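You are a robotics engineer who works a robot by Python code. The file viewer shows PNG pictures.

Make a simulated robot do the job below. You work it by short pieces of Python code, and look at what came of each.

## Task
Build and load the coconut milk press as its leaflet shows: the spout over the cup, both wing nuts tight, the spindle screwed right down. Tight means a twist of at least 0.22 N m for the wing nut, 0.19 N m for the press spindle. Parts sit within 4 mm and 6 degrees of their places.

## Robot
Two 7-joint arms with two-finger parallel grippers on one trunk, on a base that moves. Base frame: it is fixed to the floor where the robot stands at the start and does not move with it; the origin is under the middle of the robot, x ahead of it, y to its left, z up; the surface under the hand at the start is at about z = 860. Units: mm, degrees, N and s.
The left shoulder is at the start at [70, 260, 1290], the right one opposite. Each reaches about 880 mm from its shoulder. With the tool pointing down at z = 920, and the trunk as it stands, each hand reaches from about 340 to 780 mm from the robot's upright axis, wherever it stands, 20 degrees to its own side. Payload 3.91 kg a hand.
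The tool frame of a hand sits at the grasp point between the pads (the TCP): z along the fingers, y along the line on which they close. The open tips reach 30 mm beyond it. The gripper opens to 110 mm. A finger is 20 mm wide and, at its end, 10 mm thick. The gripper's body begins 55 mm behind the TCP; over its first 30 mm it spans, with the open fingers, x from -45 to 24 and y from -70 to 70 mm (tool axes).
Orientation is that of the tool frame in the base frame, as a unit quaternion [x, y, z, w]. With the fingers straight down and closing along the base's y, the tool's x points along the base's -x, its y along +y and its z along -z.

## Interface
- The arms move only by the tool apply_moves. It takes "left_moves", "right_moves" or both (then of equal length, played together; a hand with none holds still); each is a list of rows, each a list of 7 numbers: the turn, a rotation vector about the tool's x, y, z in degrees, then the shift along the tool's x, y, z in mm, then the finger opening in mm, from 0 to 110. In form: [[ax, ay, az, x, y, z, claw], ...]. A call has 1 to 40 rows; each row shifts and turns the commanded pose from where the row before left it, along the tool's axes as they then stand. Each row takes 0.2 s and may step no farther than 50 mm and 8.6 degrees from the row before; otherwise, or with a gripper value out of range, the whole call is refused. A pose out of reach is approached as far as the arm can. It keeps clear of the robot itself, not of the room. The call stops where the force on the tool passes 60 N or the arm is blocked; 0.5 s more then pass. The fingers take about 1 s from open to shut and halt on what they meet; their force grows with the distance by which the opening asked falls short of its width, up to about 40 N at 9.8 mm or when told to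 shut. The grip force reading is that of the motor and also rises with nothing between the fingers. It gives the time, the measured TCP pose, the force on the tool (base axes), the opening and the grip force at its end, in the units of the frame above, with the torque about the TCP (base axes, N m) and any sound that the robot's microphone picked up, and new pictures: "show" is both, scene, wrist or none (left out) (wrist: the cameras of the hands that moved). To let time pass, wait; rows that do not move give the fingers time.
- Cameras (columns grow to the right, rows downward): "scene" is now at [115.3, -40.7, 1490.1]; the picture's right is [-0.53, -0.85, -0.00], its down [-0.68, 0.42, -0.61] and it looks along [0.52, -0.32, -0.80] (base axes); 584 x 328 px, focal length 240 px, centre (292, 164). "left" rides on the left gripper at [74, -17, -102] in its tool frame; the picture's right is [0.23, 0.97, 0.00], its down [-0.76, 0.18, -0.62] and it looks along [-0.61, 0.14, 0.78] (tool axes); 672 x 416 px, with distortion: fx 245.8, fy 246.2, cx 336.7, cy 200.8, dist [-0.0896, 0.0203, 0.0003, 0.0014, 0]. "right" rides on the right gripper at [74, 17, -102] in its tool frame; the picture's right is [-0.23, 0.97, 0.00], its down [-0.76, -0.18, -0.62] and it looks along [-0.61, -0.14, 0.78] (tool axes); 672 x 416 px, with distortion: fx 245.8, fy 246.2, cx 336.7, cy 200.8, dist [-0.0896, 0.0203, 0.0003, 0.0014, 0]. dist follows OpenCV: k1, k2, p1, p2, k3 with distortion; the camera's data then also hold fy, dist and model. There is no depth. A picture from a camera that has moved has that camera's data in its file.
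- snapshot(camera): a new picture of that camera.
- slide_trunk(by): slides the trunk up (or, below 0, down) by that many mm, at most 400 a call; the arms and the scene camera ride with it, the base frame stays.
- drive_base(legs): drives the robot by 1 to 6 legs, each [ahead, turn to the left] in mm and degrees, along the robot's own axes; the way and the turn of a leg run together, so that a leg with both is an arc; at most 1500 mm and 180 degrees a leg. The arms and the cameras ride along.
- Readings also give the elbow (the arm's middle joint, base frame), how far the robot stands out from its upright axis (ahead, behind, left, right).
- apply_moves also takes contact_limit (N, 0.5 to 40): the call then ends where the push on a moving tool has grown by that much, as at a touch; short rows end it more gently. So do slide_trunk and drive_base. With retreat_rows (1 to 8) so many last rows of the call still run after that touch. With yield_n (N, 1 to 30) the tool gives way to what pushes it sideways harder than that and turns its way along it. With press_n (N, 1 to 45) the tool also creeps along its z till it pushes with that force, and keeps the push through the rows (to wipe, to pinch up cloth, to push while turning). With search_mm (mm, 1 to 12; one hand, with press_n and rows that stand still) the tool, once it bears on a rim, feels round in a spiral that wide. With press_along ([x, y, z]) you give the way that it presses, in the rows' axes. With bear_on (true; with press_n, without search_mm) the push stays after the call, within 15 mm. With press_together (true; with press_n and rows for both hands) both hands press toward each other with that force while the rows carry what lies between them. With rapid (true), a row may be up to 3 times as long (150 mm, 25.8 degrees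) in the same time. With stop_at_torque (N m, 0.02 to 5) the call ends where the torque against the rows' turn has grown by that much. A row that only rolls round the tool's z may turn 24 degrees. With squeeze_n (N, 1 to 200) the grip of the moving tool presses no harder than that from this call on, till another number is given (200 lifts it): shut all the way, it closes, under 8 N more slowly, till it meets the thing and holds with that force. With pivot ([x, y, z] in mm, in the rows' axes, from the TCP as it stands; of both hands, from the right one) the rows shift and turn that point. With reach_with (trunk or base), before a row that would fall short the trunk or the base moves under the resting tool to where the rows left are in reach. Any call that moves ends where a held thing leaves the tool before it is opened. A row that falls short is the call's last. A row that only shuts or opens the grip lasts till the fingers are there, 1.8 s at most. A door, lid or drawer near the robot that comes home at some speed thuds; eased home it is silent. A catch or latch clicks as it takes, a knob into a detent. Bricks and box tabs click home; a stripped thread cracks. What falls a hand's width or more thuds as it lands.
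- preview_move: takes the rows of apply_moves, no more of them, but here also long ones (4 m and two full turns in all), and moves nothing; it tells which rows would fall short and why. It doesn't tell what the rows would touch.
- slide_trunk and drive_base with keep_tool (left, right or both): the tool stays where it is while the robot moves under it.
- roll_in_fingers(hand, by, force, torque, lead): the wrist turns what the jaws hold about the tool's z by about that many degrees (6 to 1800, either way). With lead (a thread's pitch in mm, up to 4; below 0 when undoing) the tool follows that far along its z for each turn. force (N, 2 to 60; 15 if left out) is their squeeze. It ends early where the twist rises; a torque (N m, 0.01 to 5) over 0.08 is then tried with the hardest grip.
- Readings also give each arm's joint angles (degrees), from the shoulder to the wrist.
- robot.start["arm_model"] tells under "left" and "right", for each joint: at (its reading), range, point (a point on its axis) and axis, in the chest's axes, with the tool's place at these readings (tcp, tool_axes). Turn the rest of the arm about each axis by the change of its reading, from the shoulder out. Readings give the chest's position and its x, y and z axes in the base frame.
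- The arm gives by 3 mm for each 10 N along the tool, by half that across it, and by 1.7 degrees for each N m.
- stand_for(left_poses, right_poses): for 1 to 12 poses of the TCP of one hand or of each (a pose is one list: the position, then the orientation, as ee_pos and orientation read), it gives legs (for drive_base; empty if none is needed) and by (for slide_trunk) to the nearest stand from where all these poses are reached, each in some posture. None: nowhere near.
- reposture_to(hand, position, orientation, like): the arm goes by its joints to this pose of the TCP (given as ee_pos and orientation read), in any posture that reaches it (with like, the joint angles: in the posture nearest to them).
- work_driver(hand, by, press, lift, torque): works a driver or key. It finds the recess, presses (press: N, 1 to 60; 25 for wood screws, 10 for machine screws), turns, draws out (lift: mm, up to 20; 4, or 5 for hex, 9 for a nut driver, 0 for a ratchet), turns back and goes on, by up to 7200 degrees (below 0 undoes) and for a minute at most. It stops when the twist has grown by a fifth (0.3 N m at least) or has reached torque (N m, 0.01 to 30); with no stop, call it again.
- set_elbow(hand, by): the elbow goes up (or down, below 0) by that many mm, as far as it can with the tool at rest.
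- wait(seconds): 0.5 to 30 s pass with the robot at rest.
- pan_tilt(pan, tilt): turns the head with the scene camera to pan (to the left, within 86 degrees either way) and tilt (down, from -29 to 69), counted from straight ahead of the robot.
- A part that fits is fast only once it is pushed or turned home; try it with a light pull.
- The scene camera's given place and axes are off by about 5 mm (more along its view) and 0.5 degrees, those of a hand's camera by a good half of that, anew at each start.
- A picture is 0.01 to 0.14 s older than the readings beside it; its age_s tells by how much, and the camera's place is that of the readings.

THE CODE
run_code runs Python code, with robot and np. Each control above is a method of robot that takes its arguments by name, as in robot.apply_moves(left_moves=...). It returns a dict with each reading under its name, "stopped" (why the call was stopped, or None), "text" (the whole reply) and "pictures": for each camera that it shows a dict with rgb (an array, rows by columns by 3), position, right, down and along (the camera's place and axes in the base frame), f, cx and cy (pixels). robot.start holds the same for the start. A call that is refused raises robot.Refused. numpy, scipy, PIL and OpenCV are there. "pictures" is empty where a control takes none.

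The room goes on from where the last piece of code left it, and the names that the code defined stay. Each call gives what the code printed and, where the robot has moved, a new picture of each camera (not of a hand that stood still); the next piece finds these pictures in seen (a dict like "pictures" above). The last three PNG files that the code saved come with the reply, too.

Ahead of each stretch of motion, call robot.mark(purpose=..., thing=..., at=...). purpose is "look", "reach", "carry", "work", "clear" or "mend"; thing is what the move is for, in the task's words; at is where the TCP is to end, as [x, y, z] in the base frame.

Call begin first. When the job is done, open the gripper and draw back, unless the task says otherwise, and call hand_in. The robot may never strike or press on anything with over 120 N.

Request:
begin()

```text
The code runs in /workdir/runs/start0.
time: 0.0
left_ee_pos: [316.6, 10.1, 1147.7]
left_orientation: [-0.001, 1.0, 0.0, 0.001]
left_contact_force: [0.1, 0.0, 0.4]
left_moment: [0.06, 0.0, 0.03]
left_opening: 110.1
left_finger_force: 0.0
left_joint angles: [127.3, -0.9, -100.2, 129.2, -57.4, 22.0, -136.8]
left_elbow: [374.2, 222.1, 1515.0]
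right_ee_pos: [406.0, -414.4, 1141.1]
right_orientation: [0.0, 1.0, 0.0, 0.0]
right_contact_force: [0.3, -0.5, 0.9]
right_moment: [-0.01, 0.01, -0.03]
right_opening: 110.1
right_finger_force: 0.1
right_joint angles: [-28.9, 131.0, 23.8, 125.3, -59.2, 21.5, 150.2]
right_elbow: [220.9, -535.4, 1502.3]
trunk travel left (down, up): [-800.0, 140.0]
robot x, y, heading: [-0.2, -3.2, -0.1]
stands out: [459.0, 284.0, 323.0, 621.0]
chest position: [0.1, -0.0, 1289.3]
chest axes: [[1.0, 0.0, -0.0001], [0.0, 1.0, 0.0002], [0.0001, -0.0002, 1.0]]
head pan, tilt: [-31.8, 52.7]
at 0 s; pictures: scene, right, left
```

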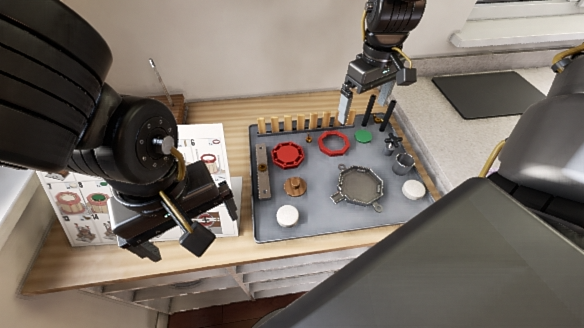

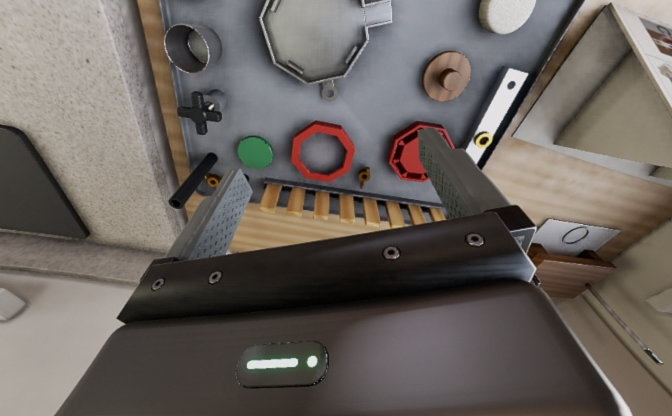

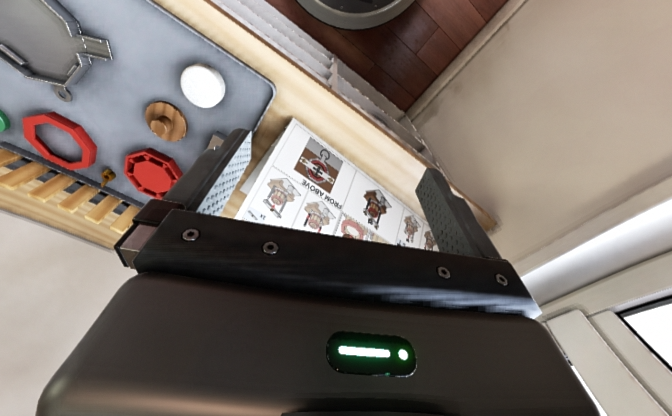

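```python
import numpy as np, cv2, os
from PIL import Image
print(robot.start.keys())
for k,v in robot.start.items():
    if k not in ('pictures','text'): print(k, v)
for c,p in robot.start['pictures'].items():
    print(c, {k:(v if k!='rgb' else v.shape) for k,v in p.items()})
print(os.getcwd(), os.listdir('.'))
def save(img,name,scale=1,crop=None):
    if crop is not None:
        x0,y0,x1,y1=crop; img=img[y0:y1,x0:x1]
    im=Image.fromarray(np.ascontiguousarray(img).astype(np.uint8))
    if scale!=1: im=im.resize((int(im.width*scale),int(im.height*scale)),Image.LANCZOS)
    im.save(name)
P0=robot.start['pictures']
save(P0['scene']['rgb'],'a.png',5,(230,80,450,260))
save(P0['right']['rgb'],'b.png',3,(140,0,600,260))
save(P0['scene']['rgb'],'c.png',5,(20,110,260,270))
```

```text
dict_keys(['stopped', 'text', 'time', 'left_ee_pos', 'left_orientation', 'left_contact_force', 'left_moment', 'left_opening', 'left_finger_force', 'left_joint angles', 'left_elbow', 'right_ee_pos', 'right_orientation', 'right_contact_force', 'right_moment', 'right_opening', 'right_finger_force', 'right_joint angles', 'right_elbow', 'trunk travel left (down, up)', 'robot x, y, heading', 'stands out', 'chest position', 'chest axes', 'head pan, tilt', 'pictures', 'arm_model'])
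stopped None
time 0.0
left_ee_pos [316.6, 10.1, 1147.7]
left_orientation [-0.001, 1.0, 0.0, 0.001]
left_contact_force [0.1, 0.0, 0.4]
left_moment [0.06, 0.0, 0.03]
left_opening 110.1
left_finger_force 0.0
left_joint angles [127.3, -0.9, -100.2, 129.2, -57.4, 22.0, -136.8]
left_elbow [374.2, 222.1, 1515.0]
right_ee_pos [406.0, -414.4, 1141.1]
right_orientation [0.0, 1.0, 0.0, 0.0]
right_contact_force [0.3, -0.5, 0.9]
right_moment [-0.01, 0.01, -0.03]
right_opening 110.1
right_finger_force 0.1
right_joint angles [-28.9, 131.0, 23.8, 125.3, -59.2, 21.5, 150.2]
right_elbow [220.9, -535.4, 1502.3]
trunk travel left (down, up) [-800.0, 140.0]
robot x, y, heading [-0.2, -3.2, -0.1]
stands out [459.0, 284.0, 323.0, 621.0]
chest position [0.1, -0.0, 1289.3]
chest axes [[1.0, 0.0, -0.0001], [0.0, 1.0, 0.0002], [0.0001, -0.0002, 1.0]]
head pan, tilt [-31.8, 52.7]
arm_model {'left': {'at': [127.29, -0.93, -100.23, 129.17, -57.39, 21.96, -136.8], 'range': [[-66.0, 170.0], [-23.0, 147.0], [-147.0, 147.0], [2.0, 144.0], [-84.0, 84.0], [-115.0, 115.0], [-172.0, 172.0]], 'point': [[69.8, 188.1, 0.0], [69.8, 260.4, 0.0], [160.1, 258.6, 68.8], [373.7, 223.8, 224.6], [295.2, 29.5, 120.3], [316.4, 9.6, 48.4], [316.4, 9.6, -6.6]], 'axis': [[0.0, -1.0, 0.0002], [-0.606, 0.0002, 0.7955], [-0.7954, 0.0161, -0.6059], [0.5986, 0.1774, -0.7811], [-0.6766, 0.6339, -0.3746], [0.6838, 0.7297, -0.0001], [-0.0004, 0.0006, 1.0]], 'slides': [False, False, False, False, False, False, False], 'tcp': [316.5, 9.5, -141.6], 'tool_axes': [[-1.0, -0.0011, -0.0004], [-0.0011, 1.0, -0.0006], [0.0004, -0.0006, -1.0]]}, 'right': {'at': [-28.93, 131.04, 23.77, 125.26, -59.21, 21.54, 150.17], 'range': [[-66.0, 170.0], [-23.0, 147.0], [-147.0, 147.0], [2.0, 144.0], [-84.0, 84.0], [-115.0, 115.0], [-172.0, 172.0]], 'point':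 [[69.8, -187.5, 0.1], [69.8, -259.9, 0.1], [105.9, -345.5, 65.4], [219.4, -537.1, 212.2], [381.5, -400.2, 113.1], [406.2, -414.4, 41.0], [406.2, -414.4, -14.0]], 'axis': [[0.0, -1.0, 0.0002], [-0.8753, 0.0001, 0.4836], [0.3175, -0.7542, 0.5748], [-0.019, 0.601, 0.799], [0.8066, -0.463, 0.3674], [0.4978, 0.8673, 0.0002], [0.0003, 0.0, -1.0]], 'slides': [False, False, False, False, False, False, False], 'tcp': [406.3, -414.4, -149.0], 'tool_axes': [[-1.0, 0.0004, -0.0003], [0.0004, 1.0, 0.0], [0.0003, 0.0, -1.0]]}}
scene {'position': array([ 115.3,  -40.7, 1490.1]), 'right': array([-5.268e-01, -8.500e-01, -1.000e-04]), 'down': array([-0.6761,  0.4191, -0.606 ]), 'along': array([ 0.5152, -0.3192, -0.7954]), 'f': 240.5, 'cx': 292.0, 'cy': 164.0, 'age_s': 0.043, 'rgb': (328, 584, 3)}
right {'position': array([ 332.6, -397.3, 1243.5]), 'right': array([2.258e-01, 9.742e-01, 6.000e-04]), 'down': array([ 0.7616, -0.1768,  0.6234]), 'along': array([ 0.6074, -0.1403, -0.7819]), 'f': 245.8, 'cx': 336.7, 'cy': 200.8, 'fy': 246.2, 'dist': array([-0.0896,  0.0203,  0.0003,  0.0014,  0.    ]), 'model': 'radial', 'age_s': 0.036, 'rgb': (416, 672, 3)}
left {'position': array([ 243.8,   -8.5, 1251.4]), 'right': array([-2.299e-01,  9.732e-01, -7.000e-04]), 'down': array([0.7606, 0.1802, 0.6237]), 'along': array([ 0.6072,  0.1428, -0.7817]), 'f': 245.8, 'cx': 336.7, 'cy': 200.8, 'fy': 246.2, 'dist': array([-0.0896,  0.0203,  0.0003,  0.0014,  0.    ]), 'model': 'radial', 'age_s': 0.036, 'rgb': (416, 672, 3)}
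/workdir/runs/start0 ['now.json', '.link', '.new', '.mark', '.shown', 'printed.txt', 'pics']
at 0 s; pictures: a.png, b.png, c.png
```

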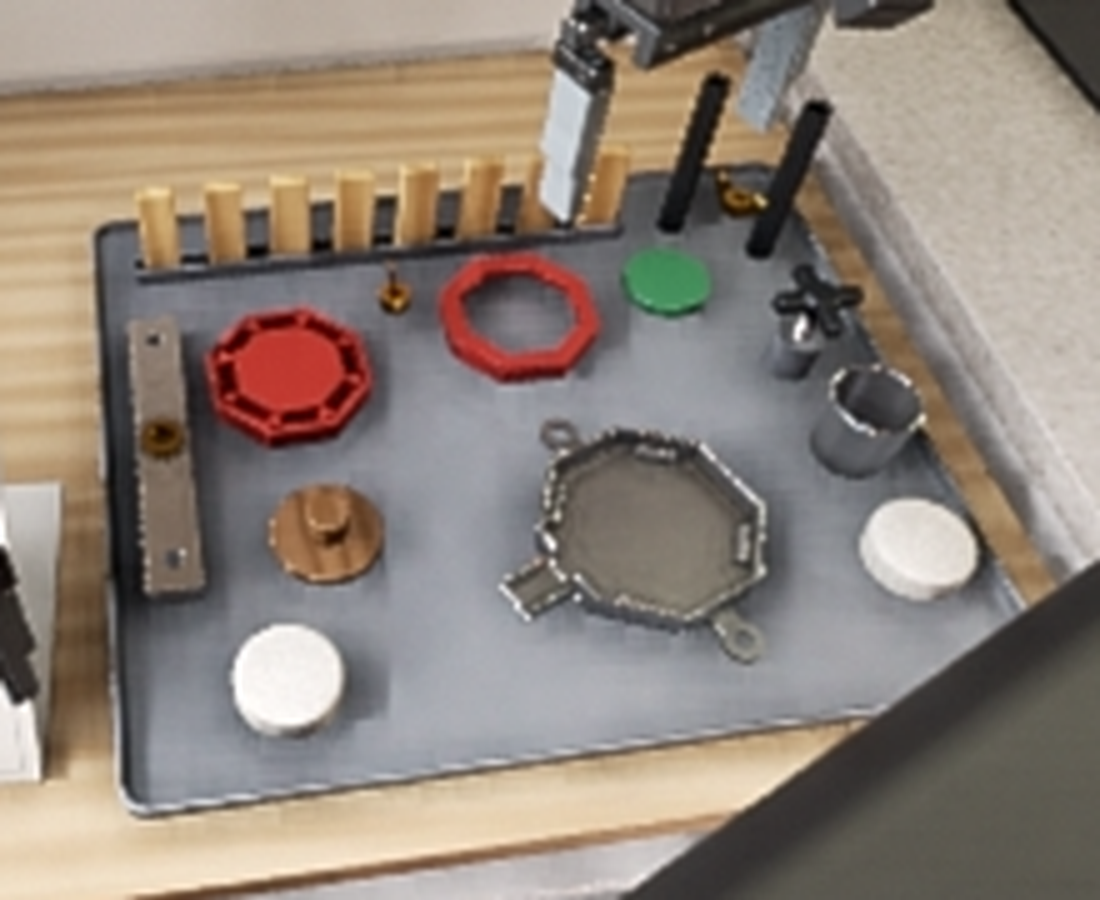

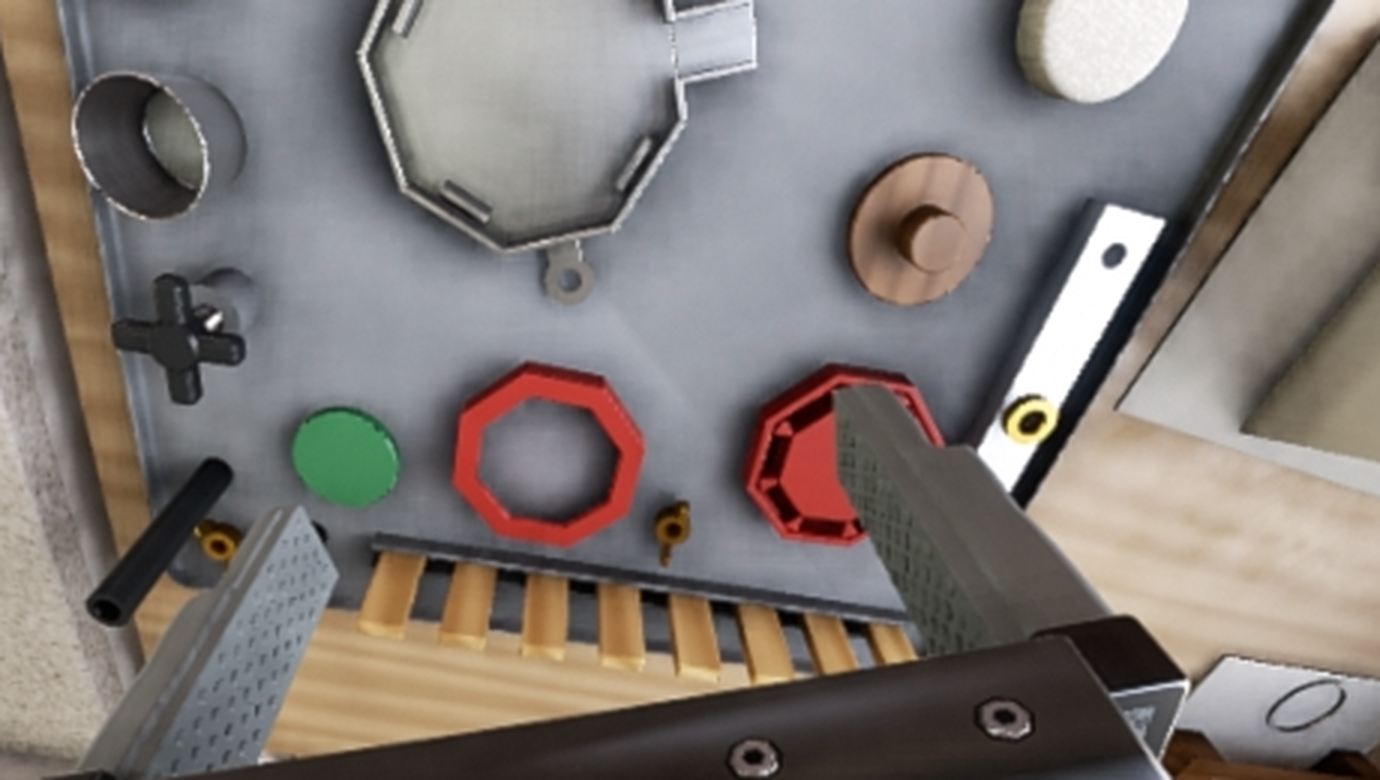

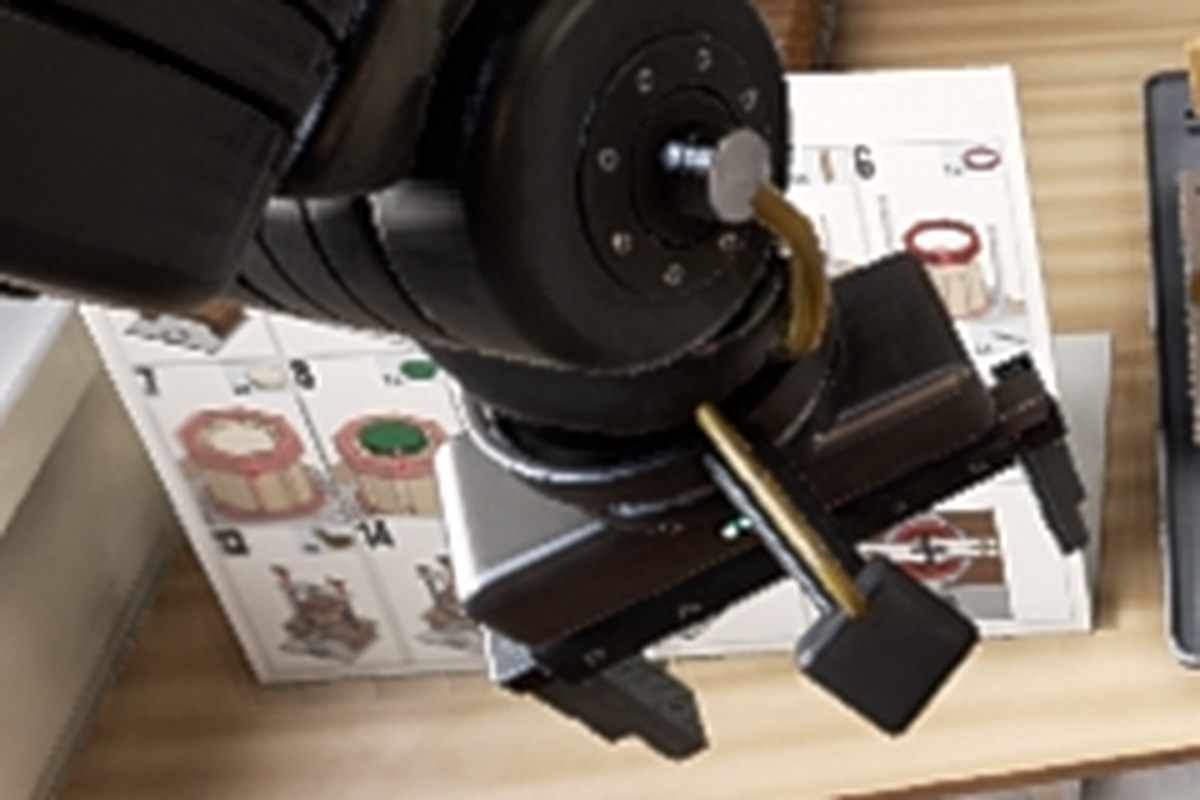

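```python
from scipy.spatial.transform import Rotation as Rot
from scipy.optimize import least_squares
np.set_printoptions(precision=1,suppress=True,linewidth=160)
def camK(p):
    return np.array([[p['f'],0,p['cx']],[0,p.get('fy',p['f']),p['cy']],[0,0,1.]]), np.array(p.get('dist',np.zeros(5)),float)
def camR(p):
    R=np.array([p['right'],p['down'],p['along']],float).T
    U,S,V=np.linalg.svd(R); return U@V
def ray(p,u,v):
    K,d=camK(p)
    xy=cv2.undistortPointsIter(np.array([[[u,v]]],float),K,d,None,None,(3,100,1e-9))[0,0]
    r=camR(p)@np.array([xy[0],xy[1],1.]); return np.array(p['position'],float), r/np.linalg.norm(r)
def onz(p,u,v,z):
    o,r=ray(p,u,v); return o+r*(z-o[2])/r[2]
def proj(p,X):
    X=np.atleast_2d(np.array(X,float)); K,d=camK(p)
    Xc=(X-np.array(p['position']))@camR(p)
    x=Xc[:,0]/Xc[:,2]; y=Xc[:,1]/Xc[:,2]; r2=x*x+y*y
    k=1+d[0]*r2+d[1]*r2*r2+d[4]*r2**3
    xd=x*k+2*d[2]*x*y+d[3]*(r2+2*x*x); yd=y*k+d[2]*(r2+2*y*y)+2*d[3]*x*y
    return np.stack([K[0,0]*xd+K[0,2],K[1,1]*yd+K[1,2]],1)
def tri(obs):
    A=np.zeros((3,3));b=np.zeros(3)
    for p,u,v in obs:
        o,r=ray(p,u,v); M=np.eye(3)-np.outer(r,r); A+=M;b+=M@o
    X=np.linalg.solve(A,b)
    return X,[np.round(proj(p,X)[0]-[u,v],1) for p,u,v in obs]
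S,L,Rr=P0['scene'],P0['left'],P0['right']
for n,uv in dict(tray_bl=(249,125),tray_fl=(256,242),tray_br=(386,113),tray_f=(405,222),cnt_fl=(20,292),cnt_f=(370,245),cnt_back=(190,101),cnt_back2=(340,90),leaf_bl=(72,246),leaf_br=(238,236),base=(184,96),white=(287,217),pan=(360,186)).items():
    print(n,onz(S,*uv,860))
print('green',tri([(S,363.3,136.3),(Rr,255,152)]))
print('knob',tri([(S,295.5,182),(Rr,451.5,80),(L,157,125)]))
print('white',tri([(S,287.5,215),(L,202,85)]))
print('leaf br',tri([(S,238,236),(L,293,118)]))
save(L['rgb'],'a.png',4,(220,100,460,260))
save(S['rgb'],'b.png',6,(120,40,240,160))
save(Rr['rgb'],'c.png',5,(480,180,672,380))
```

```text
tray_bl [ 765.2 -253.3  860. ]
tray_fl [353.3 -76.3 860. ]
tray_br [ 542.9 -740.1  860. ]
tray_f [ 185.3 -453.9  860. ]
cnt_fl [538.7 447.  860. ]
cnt_f [ 188.8 -326.7  860. ]
cnt_back [1021.6 -108.5  860. ]
cnt_back2 [ 754.8 -679.9  860. ]
leaf_bl [597.4 337.4 860. ]
leaf_br [393.3 -42.6 860. ]
base [1067.4  -97.2  860. ]
white [ 371.1 -182.6  860. ]
pan [ 340.7 -426.6  860. ]
green (array([ 494.8, -581.2,  857.4]), [array([0.4, 0.2]), array([0.6, 0.6])])
knob (array([ 442.8, -257.9,  884.2]), [array([0.6, 0.3]), array([0.9, 2. ]), array([ 0.2, -0.8])])
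white (array([ 369.6, -183.5,  874.9]), [array([-0., -0.]), array([ 0. , -0.1])])
leaf br (array([390.6, -43.5, 871.1]), [array([ 0. , -0.9]), array([ 0.8, -1.1])])
at 0 s; pictures: a.png, b.png, c.png
```

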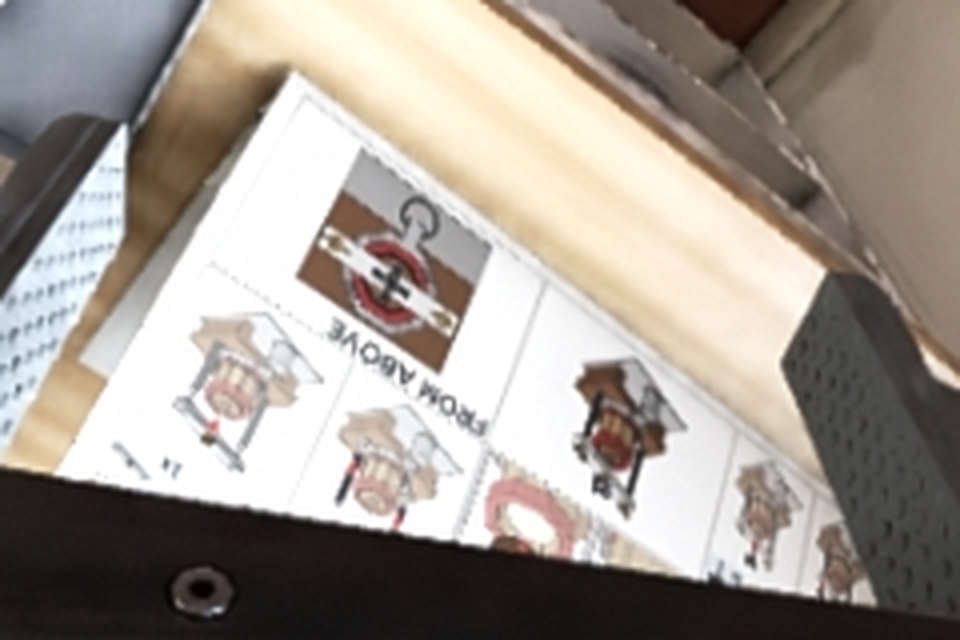

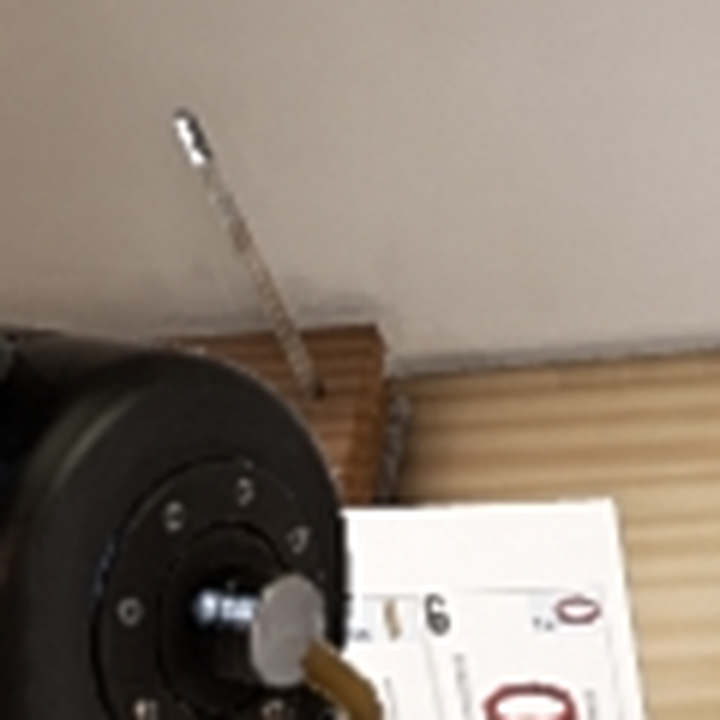

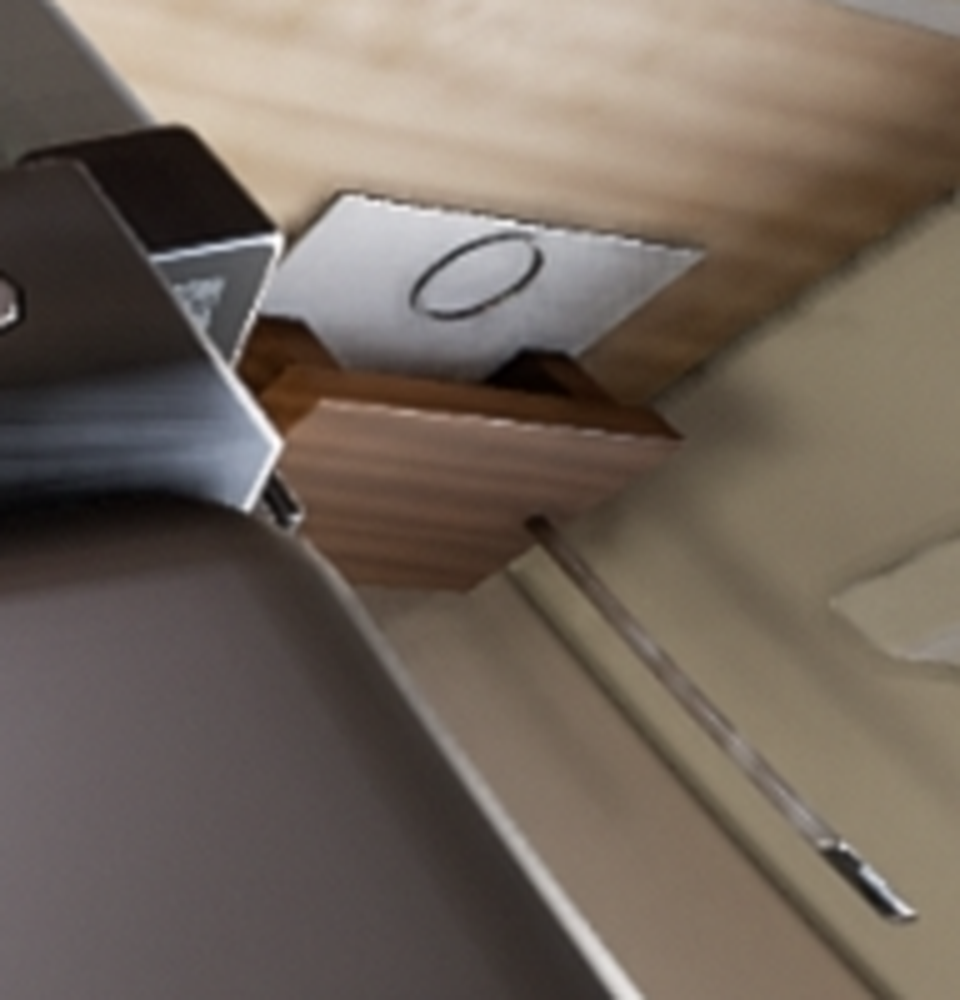

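```python
print('rod top',tri([(S,150.5,59),(Rr,661,362.5)]))
print('rod bot',tri([(S,173,105),(Rr,587.5,284)]))
print('leaf tr',tri([(S,222,123),(Rr,610,4)]))
for n,uv in dict(pl1=(548.5,218.5),pl2=(621,229.5),ring=(575,235)).items(): print(n,onz(Rr,*uv,852))
save(Rr['rgb'],'a.png',5,(480,0,672,200))
save(L['rgb'],'b.png',4,(0,0,290,230))
```

```text
rod top (array([ 808.1,  -38.6, 1149. ]), [array([1. , 5.1]), array([ 4.1, 10.7])])
rod bot (array([ 797. ,  -41.4, 1019.9]), [array([0.1, 0.6]), array([0.2, 1. ])])
leaf tr (array([ 425.7, -162.5, 1103. ]), [array([41.6, 28.5]), array([165.1,  94.9])])
pl1 [797.6  -4.4 852. ]
pl2 [885.  199.9 852. ]
ring [876.6  85.5 852. ]
at 0 s; pictures: a.png, b.png
```

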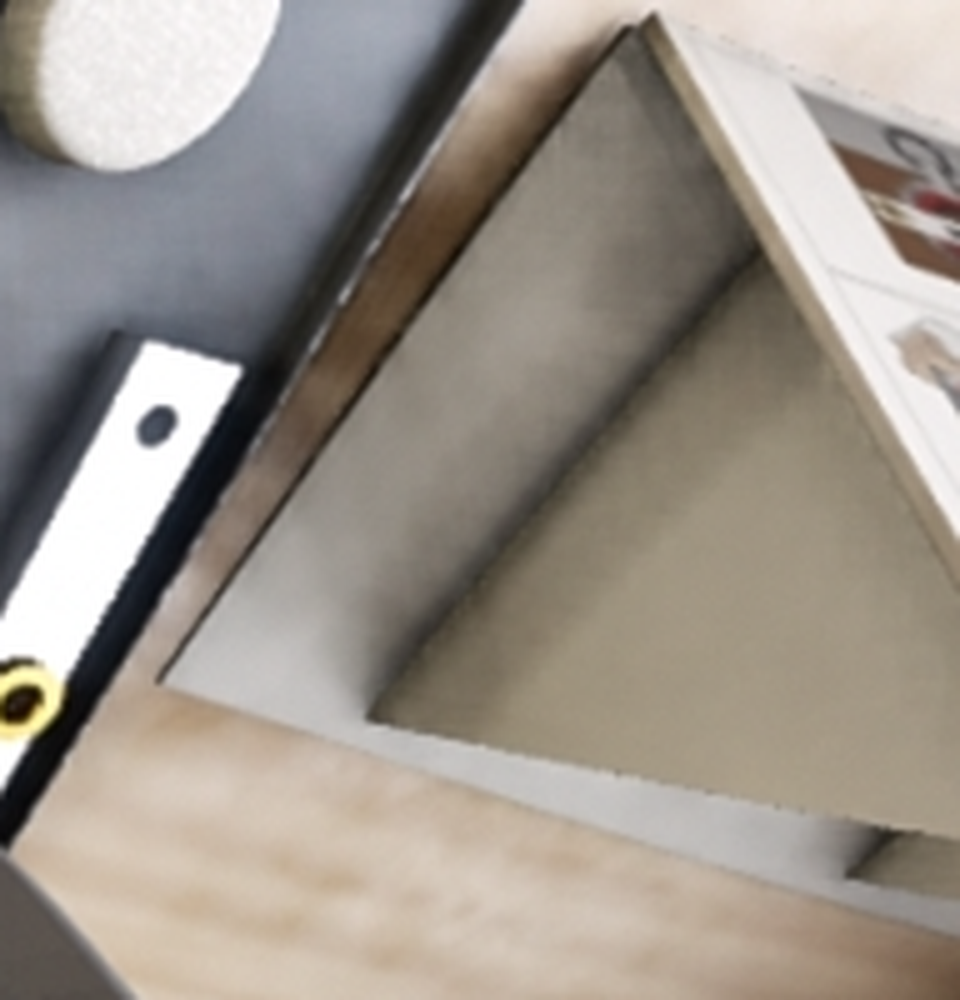

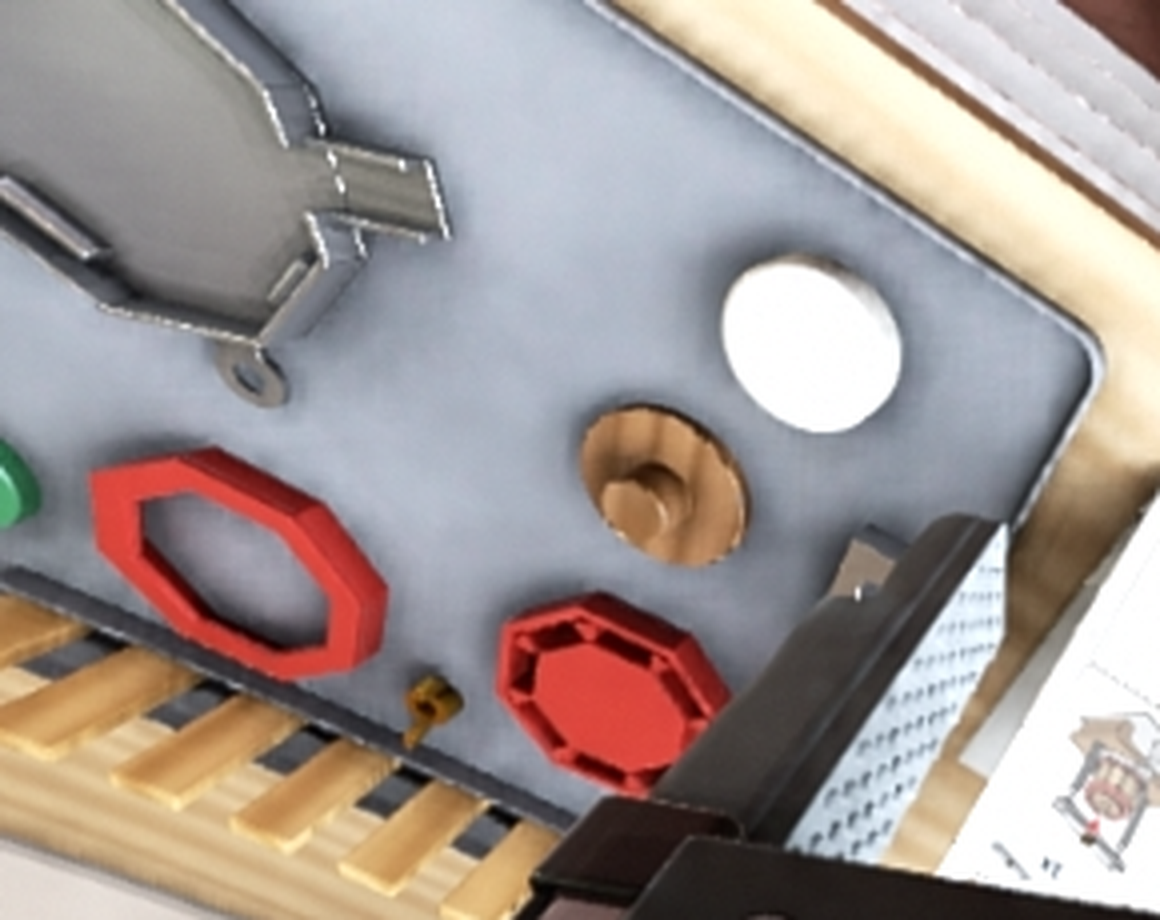

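```python
br=np.array([390.6,-43.5,871.]); bl=onz(S,72,246,871); print(bl)
t=(bl-br); print(np.linalg.norm(t)); t/=np.linalg.norm(t); n=np.array([t[1],-t[0],0]); print(np.round(t,3).tolist(),np.degrees(np.arctan2(n[1],n[0])))
o,r=ray(S,222,123); s=(br-o)@t/(r@t); tr=o+s*r; print(tr,(tr-br)@n,(tr-br)[2],np.linalg.norm(tr-br))
print(robot.preview_move.__doc__)
print([m for m in dir(robot) if not m.startswith('_')])
```

```text
[588.9 330.8 871. ]
423.5979693946043
[0.468, 0.884, 0.0] -27.91875666886546
[ 527.5 -116.  1126.1] 154.89315405797728 255.14209054415505 298.47843396344416
None
['Refused', 'start']
at 0 s; pictures: none, as the robot has not moved
```

```python
from scipy.spatial.transform import Slerp
state=dict(robot.start)
def upd(r):
    for k,v in r.items():
        if k not in('pictures',): state[k]=v
    return r
def pose(h): return np.array(state[h+'_ee_pos'],float), Rot.from_quat(state[h+'_orientation'])
def down(yaw=0,pitch=0,roll=0):
    # fingers down; yaw about base z; pitch>0 tips the fingers ahead (away from camera side); roll about the hand's ahead axis
    return Rot.from_euler('z',yaw,degrees=True)*Rot.from_euler('y',-pitch,degrees=True)*Rot.from_euler('x',roll,degrees=True)*Rot.from_quat([0,1,0,0])
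def rows_for(h,wps,step=45,astep=8.0,start=None,op0=None):
    p,R=pose(h) if start is None else start
    rows=[]; op=op0
    for w in wps:
        q=np.array(w[0],float); Q=w[1] if w[1] is not None else R; o=w[2]
        st=w[3] if len(w)>3 else step
        dv=(R.inv()*Q).as_rotvec(degrees=True)
        n=int(max(1,np.ceil(np.linalg.norm(q-p)/st-1e-6),np.ceil(np.linalg.norm(dv)/astep-1e-6)))
        d=(q-p)/n
        for i in range(n):
            rows.append([*(dv/n),*R.inv().apply(d),float(o)])
            R=R*Rot.from_rotvec(dv/n,degrees=True)
        p=q
    return [[float(round(x,4)) for x in r] for r in rows]
def brief(r,h):
    p,R=pose(h); M=R.as_matrix()
    print(h,'t',r.get('time'),'pos',p,'yaw %.1f'%np.degrees(np.arctan2(-M[1,0],-M[0,0])),'z',np.round(M[:,2],3).tolist(),'F',state[h+'_contact_force'],'M',state[h+'_moment'],'open',state[h+'_opening'],'grip',state[h+'_finger_force'],'J',state[h+'_joint angles'],'stopped',r.get('stopped'))
    ex=[l for l in r['text'].split('\n') if not any(l.startswith(k) for k in ('time','left_','right_','trunk travel','robot x','stands out','chest','head pan'))]
    if ex: print('   ',' | '.join(ex))
def go(h,wps,step=45,astep=8.0,**kw):
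    rows=rows_for(h,wps,step,astep)
    r=upd(robot.apply_moves(**{h+'_moves':rows},**kw)); brief(r,h); return r
def prev(h,wps,step=45,astep=8.0):
    rows=rows_for(h,wps,step,astep)
    r=robot.preview_move(**{h+'_moves':rows}); print(len(rows),r['text']); return r
CAM={'left':(np.array([74,-17,-102.]),None),'right':(np.array([74,17,-102.]),None)}
def camtool(h,p,st):
    P=np.array(st[h+'_ee_pos']);R=Rot.from_quat(st[h+'_orientation'])
    return R.inv().apply(p['position']-P), R.as_matrix().T@camR(p)
CAM={h:camtool(h,P0[h],robot.start) for h in('left','right')}
print(CAM)
def vcam(h,P,R):
    c=dict(P0[h]); M=R.as_matrix()@CAM[h][1]
    c.update(position=np.array(P)+R.apply(CAM[h][0]),right=M[:,0],down=M[:,1],along=M[:,2]); return c
tl=tr+t*422
for P,R in [((430,190,1150),down(-38,35,0)),((440,170,1130),down(-38,40,0)),((450,180,1170),down(-38,32,0))]:
    print(P,proj(vcam('left',P,R),[br,bl,tl,tr,(br+tl)/2]).tolist(), proj(S,[P]))
    prev('left',[(P,R,110)])
```

```text
{'left': (array([  72.6,  -18.5, -103.8]), array([[ 0.2, -0.8, -0.6],
       [ 1. ,  0.2,  0.1],
       [ 0. , -0.6,  0.8]])), 'right': (array([  73.4,   17.1, -102.4]), array([[-0.2, -0.8, -0.6],
       [ 1. , -0.2, -0.1],
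       [-0. , -0.6,  0.8]]))}
(430, 190, 1150) [[191.75028845949674, -16.374335650525268], [528.4680079723809, 18.77578816681438], [471.79760043306953, 245.0817311767029], [190.67688736018246, 207.4675134078738], [341.03512322646617, 119.28611430836956]] [[ 49.6 224.3]]
7 left hand would fall short: row 5, 6, 7 (row 5: joint 4, 7 at its end (1 is at the shoulder); short by 30.0 mm and 7.0 degrees; the last pose is in reach with the trunk moved by -50.0 mm; with reach_with the robot looks for a place from which the rows are in reach)
(440, 170, 1130) [[182.46501922690695, -49.578893723670205], [576.830109884067, -5.15278861022901], [488.25236001746225, 248.11630131539613], [192.06882305259055, 204.13702783922952], [353.5279663074972, 111.85866187493347]] [[ 74.1 218.1]]
7 left hand would fall short: row 5, 6, 7 (row 5: joint 4, 7 at its end (1 is at the shoulder); short by 27.0 mm and 7.0 degrees; the last pose is in reach with the trunk moved by 50.0 mm; with reach_with the robot looks for a place from which the rows are in reach)
(450, 180, 1170) [[190.43777863368828, -30.02839814688187], [527.8307582983484, 2.3755180123089303], [478.7297774648192, 235.24256692764925], [183.9721083651073, 198.80896820695853], [341.0277037849244, 104.15929064218017]] [[ 46.6 204.6]]
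7 left hand would fall short: row 5, 6, 7 (row 5: joint 4, 5, 7 at its end (1 is at the shoulder); short by 18.0 mm and 4.0 degrees; another posture of the arm reaches the last pose; with reach_with the robot looks for a place from which the rows are in reach)
at 0 s; pictures: scene
```

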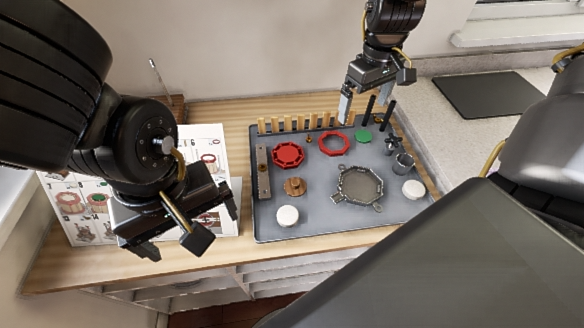

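```python
AM=robot.start['arm_model']
def fk(h,q,full=False):
    m=AM[h]; Rm=np.eye(3); tv=np.zeros(3); pts=[];axs=[]
    for i in range(7):
        a=np.array(m['axis'][i],float);a/=np.linalg.norm(a); p=np.array(m['point'][i],float)
        pts.append(Rm@p+tv);axs.append(Rm@a)
        Ri=Rot.from_rotvec(a*np.radians(q[i]-m['at'][i])).as_matrix()
        tv=tv+Rm@(p-Ri@p); Rm=Rm@Ri
    P=Rm@np.array(m['tcp'])+tv; M=Rm@np.array(m['tool_axes']).T
    return (P,M,np.array(pts),np.array(axs)) if full else (P,M)
for h in('left','right'):
    P,M,pts,axs=fk(h,[0]*7,True); print(h,P,'\n',pts,'\n',np.round(axs,2).tolist(), np.round(M,2).tolist())
    print(np.linalg.norm(np.diff(np.vstack([pts,P]),axis=0),axis=1))
for P,R in [((450,200,1170),down(-20,25,0)),((450,220,1150),down(-25,25,0)),((470,240,1150),down(-38,30,0)),((470,240,1170),down(-30,25,0)),((450,120,1170),down(-25,30,0))]:
    print(P,np.round(proj(vcam('left',P,R),[br,bl,tl,tr,(br+tl)/2])).tolist(), proj(S,[P]))
    prev('left',[(P,R,110)])
```

```text
left [  70.   260.2 -878. ] 
 [[  69.8  188.1    0. ]
 [  69.8  260.4   -0. ]
 [  69.8  260.4 -113.6]
 [ 100.9  260.4 -378.4]
 [  69.9  260.3 -610.4]
 [  69.9  260.3 -688. ]
 [  69.9  260.3 -743. ]] 
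 [[0.0, -1.0, 0.0], [1.0, 0.0, 0.0], [-0.0, 0.0, 1.0], [0.0, -1.0, 0.0], [1.0, -0.0, 0.0], [-0.0, -1.0, 0.0], [-0.0, 0.0, 1.0]] [[-1.0, 0.0, 0.0], [0.0, 1.0, -0.0], [-0.0, -0.0, -1.0]]
[ 72.3 113.5 266.7 234.1  77.6  55.  135. ]
right [  70.2 -260.1 -878. ] 
 [[  69.8 -187.5    0.1]
 [  69.8 -259.9    0.1]
 [  69.9 -260.  -113.5]
 [ 100.9 -260.  -378.4]
 [  70.  -260.1 -610.5]
 [  70.  -260.  -688. ]
 [  70.1 -260.  -743. ]] 
 [[0.0, -1.0, 0.0], [-1.0, 0.0, -0.0], [0.0, -0.0, -1.0], [-0.0, -1.0, 0.0], [-1.0, 0.0, -0.0], [-0.0, -1.0, 0.0], [0.0, -0.0, -1.0]] [[-1.0, 0.0, 0.0], [0.0, 1.0, -0.0], [-0.0, -0.0, -1.0]]
[ 72.4 113.6 266.7 234.2  77.5  55.  135. ]
(450, 200, 1170) [[147.0, -65.0], [453.0, 69.0], [401.0, 255.0], [89.0, 188.0], [291.0, 116.0]] [[ 30.4 211.1]]
6 left hand would fall short: row 5, 6 (row 5: joint 7 at its end (1 is at the shoulder); short by 12.0 mm and 2.0 degrees; another posture of the arm reaches the last pose; with reach_with the robot looks for a place from which the rows are in reach)
(450, 220, 1150) [[139.0, -27.0], [450.0, 71.0], [404.0, 267.0], [97.0, 213.0], [283.0, 133.0]] [[ 26.  223.6]]
6 left hand would fall short: row 5, 6 (row 5: joint 4, 7 at its end (1 is at the shoulder); short by 35.0 mm and 5.0 degrees; another posture of the arm reaches the last pose; with reach_with the robot looks for a place from which the rows are in reach)
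(470, 240, 1150) [[147.0, -4.0], [470.0, 22.0], [432.0, 251.0], [144.0, 215.0], [290.0, 123.0]] [[ 10.7 219.5]]
7 left hand would fall short: row 4, 5, 6, 7 (row 4: joint 4, 5, 7 at its end (1 is at the shoulder); short by 6.0 mm and 1.0 degrees; another posture of the arm reaches the last pose; with reach_with the robot looks for a place from which the rows are in reach)
(470, 240, 1170) [[135.0, -23.0], [444.0, 45.0], [405.0, 250.0], [106.0, 203.0], [276.0, 118.0]] [[ -2.2 213.7]]
7 left hand would fall short: row 5, 6, 7 (row 5: joint 5, 7 at its end (1 is at the shoulder); short by 37.0 mm and 5.0 degrees; another posture of the arm reaches the last pose; with reach_with the robot looks for a place from which the rows are in reach)
(450, 120, 1170) [[206.0, -95.0], [536.0, 37.0], [474.0, 244.0], [163.0, 184.0], [364.0, 100.0]] [[ 91.7 186.4]]
5 left hand would fall short: row 5 (row 5: joint 5, 7 at its end (1 is at the shoulder); short by 24.0 mm and 5.0 degrees; the last pose is in reach with the trunk moved by -150.0 mm; with reach_with the robot looks for a place from which the rows are in reach)
at 0 s; pictures: scene
```

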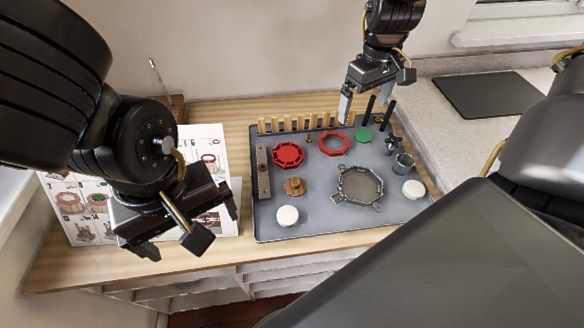

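```python
import time
def chest():
    return np.array(state['chest position'],float), np.array(state['chest axes'],float).T
def ik(h,P,R,q0,ch=None,w=0.0,elbow=None):
    cp,cR=chest() if ch is None else ch
    Pl=cR.T@(np.array(P,float)-cp); Ml=cR.T@R.as_matrix()
    rg=np.array(AM[h]['range'],float); q0=np.clip(np.array(q0,float),rg[:,0]+1e-3,rg[:,1]-1e-3)
    def f(q):
        p,M=fk(h,q)
        return np.r_[p-Pl,200*Rot.from_matrix(M@Ml.T).as_rotvec(),w*(q-q0)]
    s=least_squares(f,q0,bounds=(rg[:,0],rg[:,1]),max_nfev=60)
    e=np.linalg.norm(s.fun[:6]); return s.x,e,np.min(np.minimum(s.x-rg[:,0],rg[:,1]-s.x))
def iks(h,P,R,N=25,ch=None,seed=0):
    rng=np.random.default_rng(seed); rg=np.array(AM[h]['range'],float); out=[]
    cp,cR=chest() if ch is None else ch
    for i in range(N):
        q,e,m=ik(h,P,R,rng.uniform(rg[:,0],rg[:,1]),ch)
        if e<1: out.append((m,q,cR@fk(h,q,True)[2][3]+cp))
    return sorted(out,key=lambda x:-x[0])
t0=time.time()
for P,R in [((430,190,1150),down(-38,35,0)),((450,180,1170),down(-38,32,0)),((430,140,1170),down(-30,35,0))]:
    print(P)
    for m,q,el in iks('left',P,R): print('  ',round(m),q,el)
print(time.time()-t0)
```

```text
(430, 190, 1150)
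(450, 180, 1170)
   4 [ 139.7   35.2 -133.5  139.7  -37.1   -9.3  148.1] [ 294.5  460.1 1521.2]
   4 [ 137.8   36.6 -130.1  139.7  -40.2   -9.1  148.4] [ 298.3  466.8 1511.6]
   4 [-46.2 141.1  56.6 139.9 -46.   -8.7 149.1] [ 305.8  477.9 1492.2]
   3 [114.1  43.9 -93.2 140.6 -69.2  -6.5 151.3] [ 339.2  500.3 1407.9]
   3 [-41.9 143.6  49.4 139.7 -39.7  -9.1 148.4] [ 297.7  465.8 1513.1]
   0 [-37.9 146.9  42.  139.6 -32.8  -9.5 147.6] [ 289.5  449.8 1534.3]
(430, 140, 1170)
11.469650983810425
at 0 s; pictures: none, as the robot has not moved
```

```python
maskL=np.ones((416,672),np.uint8)
cv2.fillPoly(maskL,[np.array([(30,416),(128,275),(114,250),(132,212),(172,182),(212,131),(256,124),(256,162),(230,212),(432,244),(411,190),(426,162),(474,198),(508,252),(548,295),(610,416)],np.int32)],0)
up=(tr-br)/np.linalg.norm(tr-br); nrm=np.cross(up,t)*-1
if nrm[2]<0: nrm=-nrm
G=np.array([br+t*a+up*b for a in np.linspace(10,412,9) for b in np.linspace(10,285,7)])
def score(h,P,R,mask):
    c=vcam(h,P,R)
    Xc=(G-c['position'])@camR(c)
    ok=(Xc[:,2]>20)&(np.hypot(Xc[:,0],Xc[:,1])<1.9*Xc[:,2])
    u=proj(c,G); a=proj(c,G+t)-u; b=proj(c,G+up)-u
    res=np.linalg.svd(np.stack([a,b],2),compute_uv=False)[:,1]
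    ui=np.round(u).astype(int); ok&=(ui[:,0]>=0)&(ui[:,0]<672)&(ui[:,1]>=0)&(ui[:,1]<416)
    ok[ok]&=mask[ui[ok,1],ui[ok,0]]>0
    return ok.mean(), (np.minimum(res,1.1)*ok).mean(), res[ok].min() if ok.any() else 0
handpts=np.array([[0,65,30],[0,-65,30],[24,70,-55],[24,-70,-55],[-45,70,-55],[-45,-70,-55],[100,-17,-100]],float)
rng=np.random.default_rng(0); cand=[]
for i in range(12000):
    P=rng.uniform([280,-60,1020],[520,330,1260]); e=rng.uniform([-60,-10,-45],[90,60,45]); R=down(*e)
    d=((R.apply(handpts)+P-br)@nrm).min()
    if d<70: continue
    W=P-R.apply([0,0,190]); 
    if np.linalg.norm(W-[70,260,1290])<300: continue
    s=score('left',P,R,maskL)
    if s[0]>0.8: cand.append((s[1],s,P,e,d))
cand.sort(key=lambda x:-x[0]); k=0
for c in cand[:150]:
    q,er,m=ik('left',c[2],down(*c[3]),state['left_joint angles'],w=0.02)
    if er<2 and m>3:
        print(np.round(c[1],2).tolist(),c[2],c[3],round(c[4]),q,round(m),proj(S,[c[2]])); k+=1
        if k>12: break
```

```text
code8:13: RuntimeWarning: invalid value encountered in cast
  ui=np.round(u).astype(int); ok&=(ui[:,0]>=0)&(ui[:,0]<672)&(ui[:,1]>=0)&(ui[:,1]<416)
[0.83, 0.59, 0.56] [ 387.2  -36.7 1206.7] [-31.6  29.6  -1.6] 148 [ 133.6    0.7  -98.9  129.9  -58.9   -1.7 -168.4] 4 [[195.2 157.1]]
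[0.86, 0.57, 0.6] [ 340.1  -52.4 1255.6] [-21.1  27.6 -20.3] 196 [ 133.5    8.3  -89.3  133.7  -53.3    1.7 -158.7] 10 [[206.8 152.4]]
[0.87, 0.54, 0.58] [ 318.2  -58.7 1242.1] [-25.2  20.1 -16.7] 206 [ 133.4    5.1  -89.2  130.9  -52.2    9.7 -159.5] 13 [[220.4 168.4]]
[0.84, 0.5, 0.42] [ 430.4  140.5 1242.8] [ -3.9  22.5 -13.8] 202 [ 134.5   33.5 -102.   135.6  -61.8   10.4 -168.9] 3 [[ 36.5 174.2]]
[0.84, 0.49, 0.42] [ 401.2  -35.9 1241.3] [-18.1  29.9  -5.4] 157 [ 137.9    1.5  -98.5  125.8  -59.8    4.  -159.7] 12 [[183.8 135.7]]
[0.92, 0.49, 0.37] [ 346.1  -43.5 1207.6] [-31.7  25.9  11.7] 176 [ 142.6  -11.9  -95.9  128.3  -64.5    9.6 -156.4] 11 [[208.8 173.8]]
[0.81, 0.49, 0.41] [ 419.   -39.8 1230.2] [-19.2  30.7  -2.5] 134 [ 137.2   -0.9 -101.5  122.9  -60.     2.6 -162.1] 10 [[185.5 132.6]]
[0.86, 0.49, 0.36] [ 372.7  -32.8 1183.6] [-32.3  30.4  16.1] 142 [ 140.4  -15.4 -101.   129.6  -67.4    1.5 -153.5] 8 [[200.5 173.7]]
[0.95, 0.49, 0.4] [ 336.   -52.1 1239.6] [-31.7  18.    3.5] 206 [ 141.9   -4.9  -93.8  123.   -59.3   20.4 -165.8] 6 [[211.1 162.3]]
[0.94, 0.48, 0.38] [ 359.8  -35.4 1242.4] [-23.3  25.6   2.5] 187 [ 142.4   -3.3  -95.   126.8  -62.    12.9 -157.1] 15 [[192.2 154.3]]
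[0.83, 0.48, 0.32] [ 443.2  121.8 1218.4] [ 3.4 14.9 -2.6] 159 [ 135.2   19.2 -108.7  126.1  -64.8   17.8 -160.2] 12 [[ 67.6 172. ]]
at 0 s; pictures: none, as the robot has not moved
```

```python
import warnings; warnings.filterwarnings('ignore')
G=np.array([br+t*a+up*b for a in np.linspace(8,414,11) for b in np.linspace(10,285,9) if not (a<200 and b<85)])
rng=np.random.default_rng(1)
best=(0,np.array([387.2,-36.7,1206.7,-31.6,29.6,-1.6]),None)
for i in range(2500):
    x=best[1]+rng.normal(size=6)*[20,20,20,4,4,4]*(1 if i<1200 else .4)
    P=x[:3];R=down(*x[3:])
    d=((R.apply(handpts)+P-br)@nrm).min()
    if d<80: continue
    s=score('left',P,R,maskL); v=s[1]+s[0]*1.0
    if v<=best[0]: continue
    q,er,m=ik('left',P,R,state['left_joint angles'],w=0.02)
    if er<2 and m>5: best=(v,x,s,q,d)
print(best)
P,R=best[1][:3],down(*best[1][3:])
print(np.round(proj(vcam('left',P,R),[br,bl,tl,tr,(br+tl)/2])).tolist())
_=prev('left',[(P,R,110)])
```

```text
(np.float64(1.6538375955203435), array([ 405.8,   -4.9, 1159. ,  -26.5,   32.7,   -3.6]), (np.float64(0.9523809523809523), np.float64(0.7014566431393912), np.float64(0.5144061448047725)), array([ 126.4,    2.6, -104. ,  135.4,  -61.4,  -15.2, -164. ]), np.float64(124.20470445750533))
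[[348.0, -78.0], [683.0, 49.0], [574.0, 268.0], [283.0, 204.0], [489.0, 124.0]]
6 every row is in reach
at 0 s; pictures: scene
```

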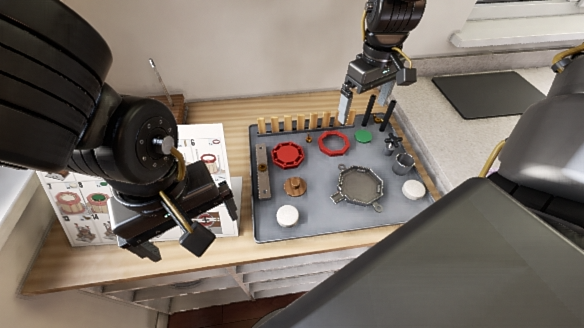

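```python
robot.mark(purpose='look',thing='leaflet',at=[406,-5,1159])
r=go('left',[(P,R,110)],show='both')
PL1=r['pictures']['left']; S1=r['pictures']['scene']
def rect(p,a0,a1,b0,b1,s=3,img=None):
    aa,bb=np.meshgrid(np.arange(a1,a0,-1/s),np.arange(b1,b0,-1/s))
    X=br+aa[...,None]*t+bb[...,None]*up
    u=proj(p,X.reshape(-1,3)).reshape(*aa.shape,2).astype(np.float32)
    return cv2.remap(p['rgb'] if img is None else img,u[...,0],u[...,1],cv2.INTER_LANCZOS4)
def stack(cam,n=8):
    ps=[robot.snapshot(camera=cam)['pictures'][cam] for i in range(n)]
    p=dict(ps[-1]); p['rgb']=np.clip(np.mean([q['rgb'].astype(float) for q in ps],0)+.5,0,255).astype(np.uint8); return p
PL1=stack('left')
save(rect(PL1,-10,435,-10,310,3.4),'a.png')
```

```text
left t 1.8 pos [ 406.7   -5.4 1159.8] yaw -26.6 z [0.455, -0.302, -0.838] F [0.3, 0.2, -0.3] M [-0.01, 0.0, 0.01] open 110.1 grip 0.1 J [126.9, 2.7, -104.4, 135.3, -60.5, -15.1, -164.5] stopped None
    left joints allow a turn about the tool's z of: [0.0, -330.0]
at 2 s; pictures: scene, left, a.png
```

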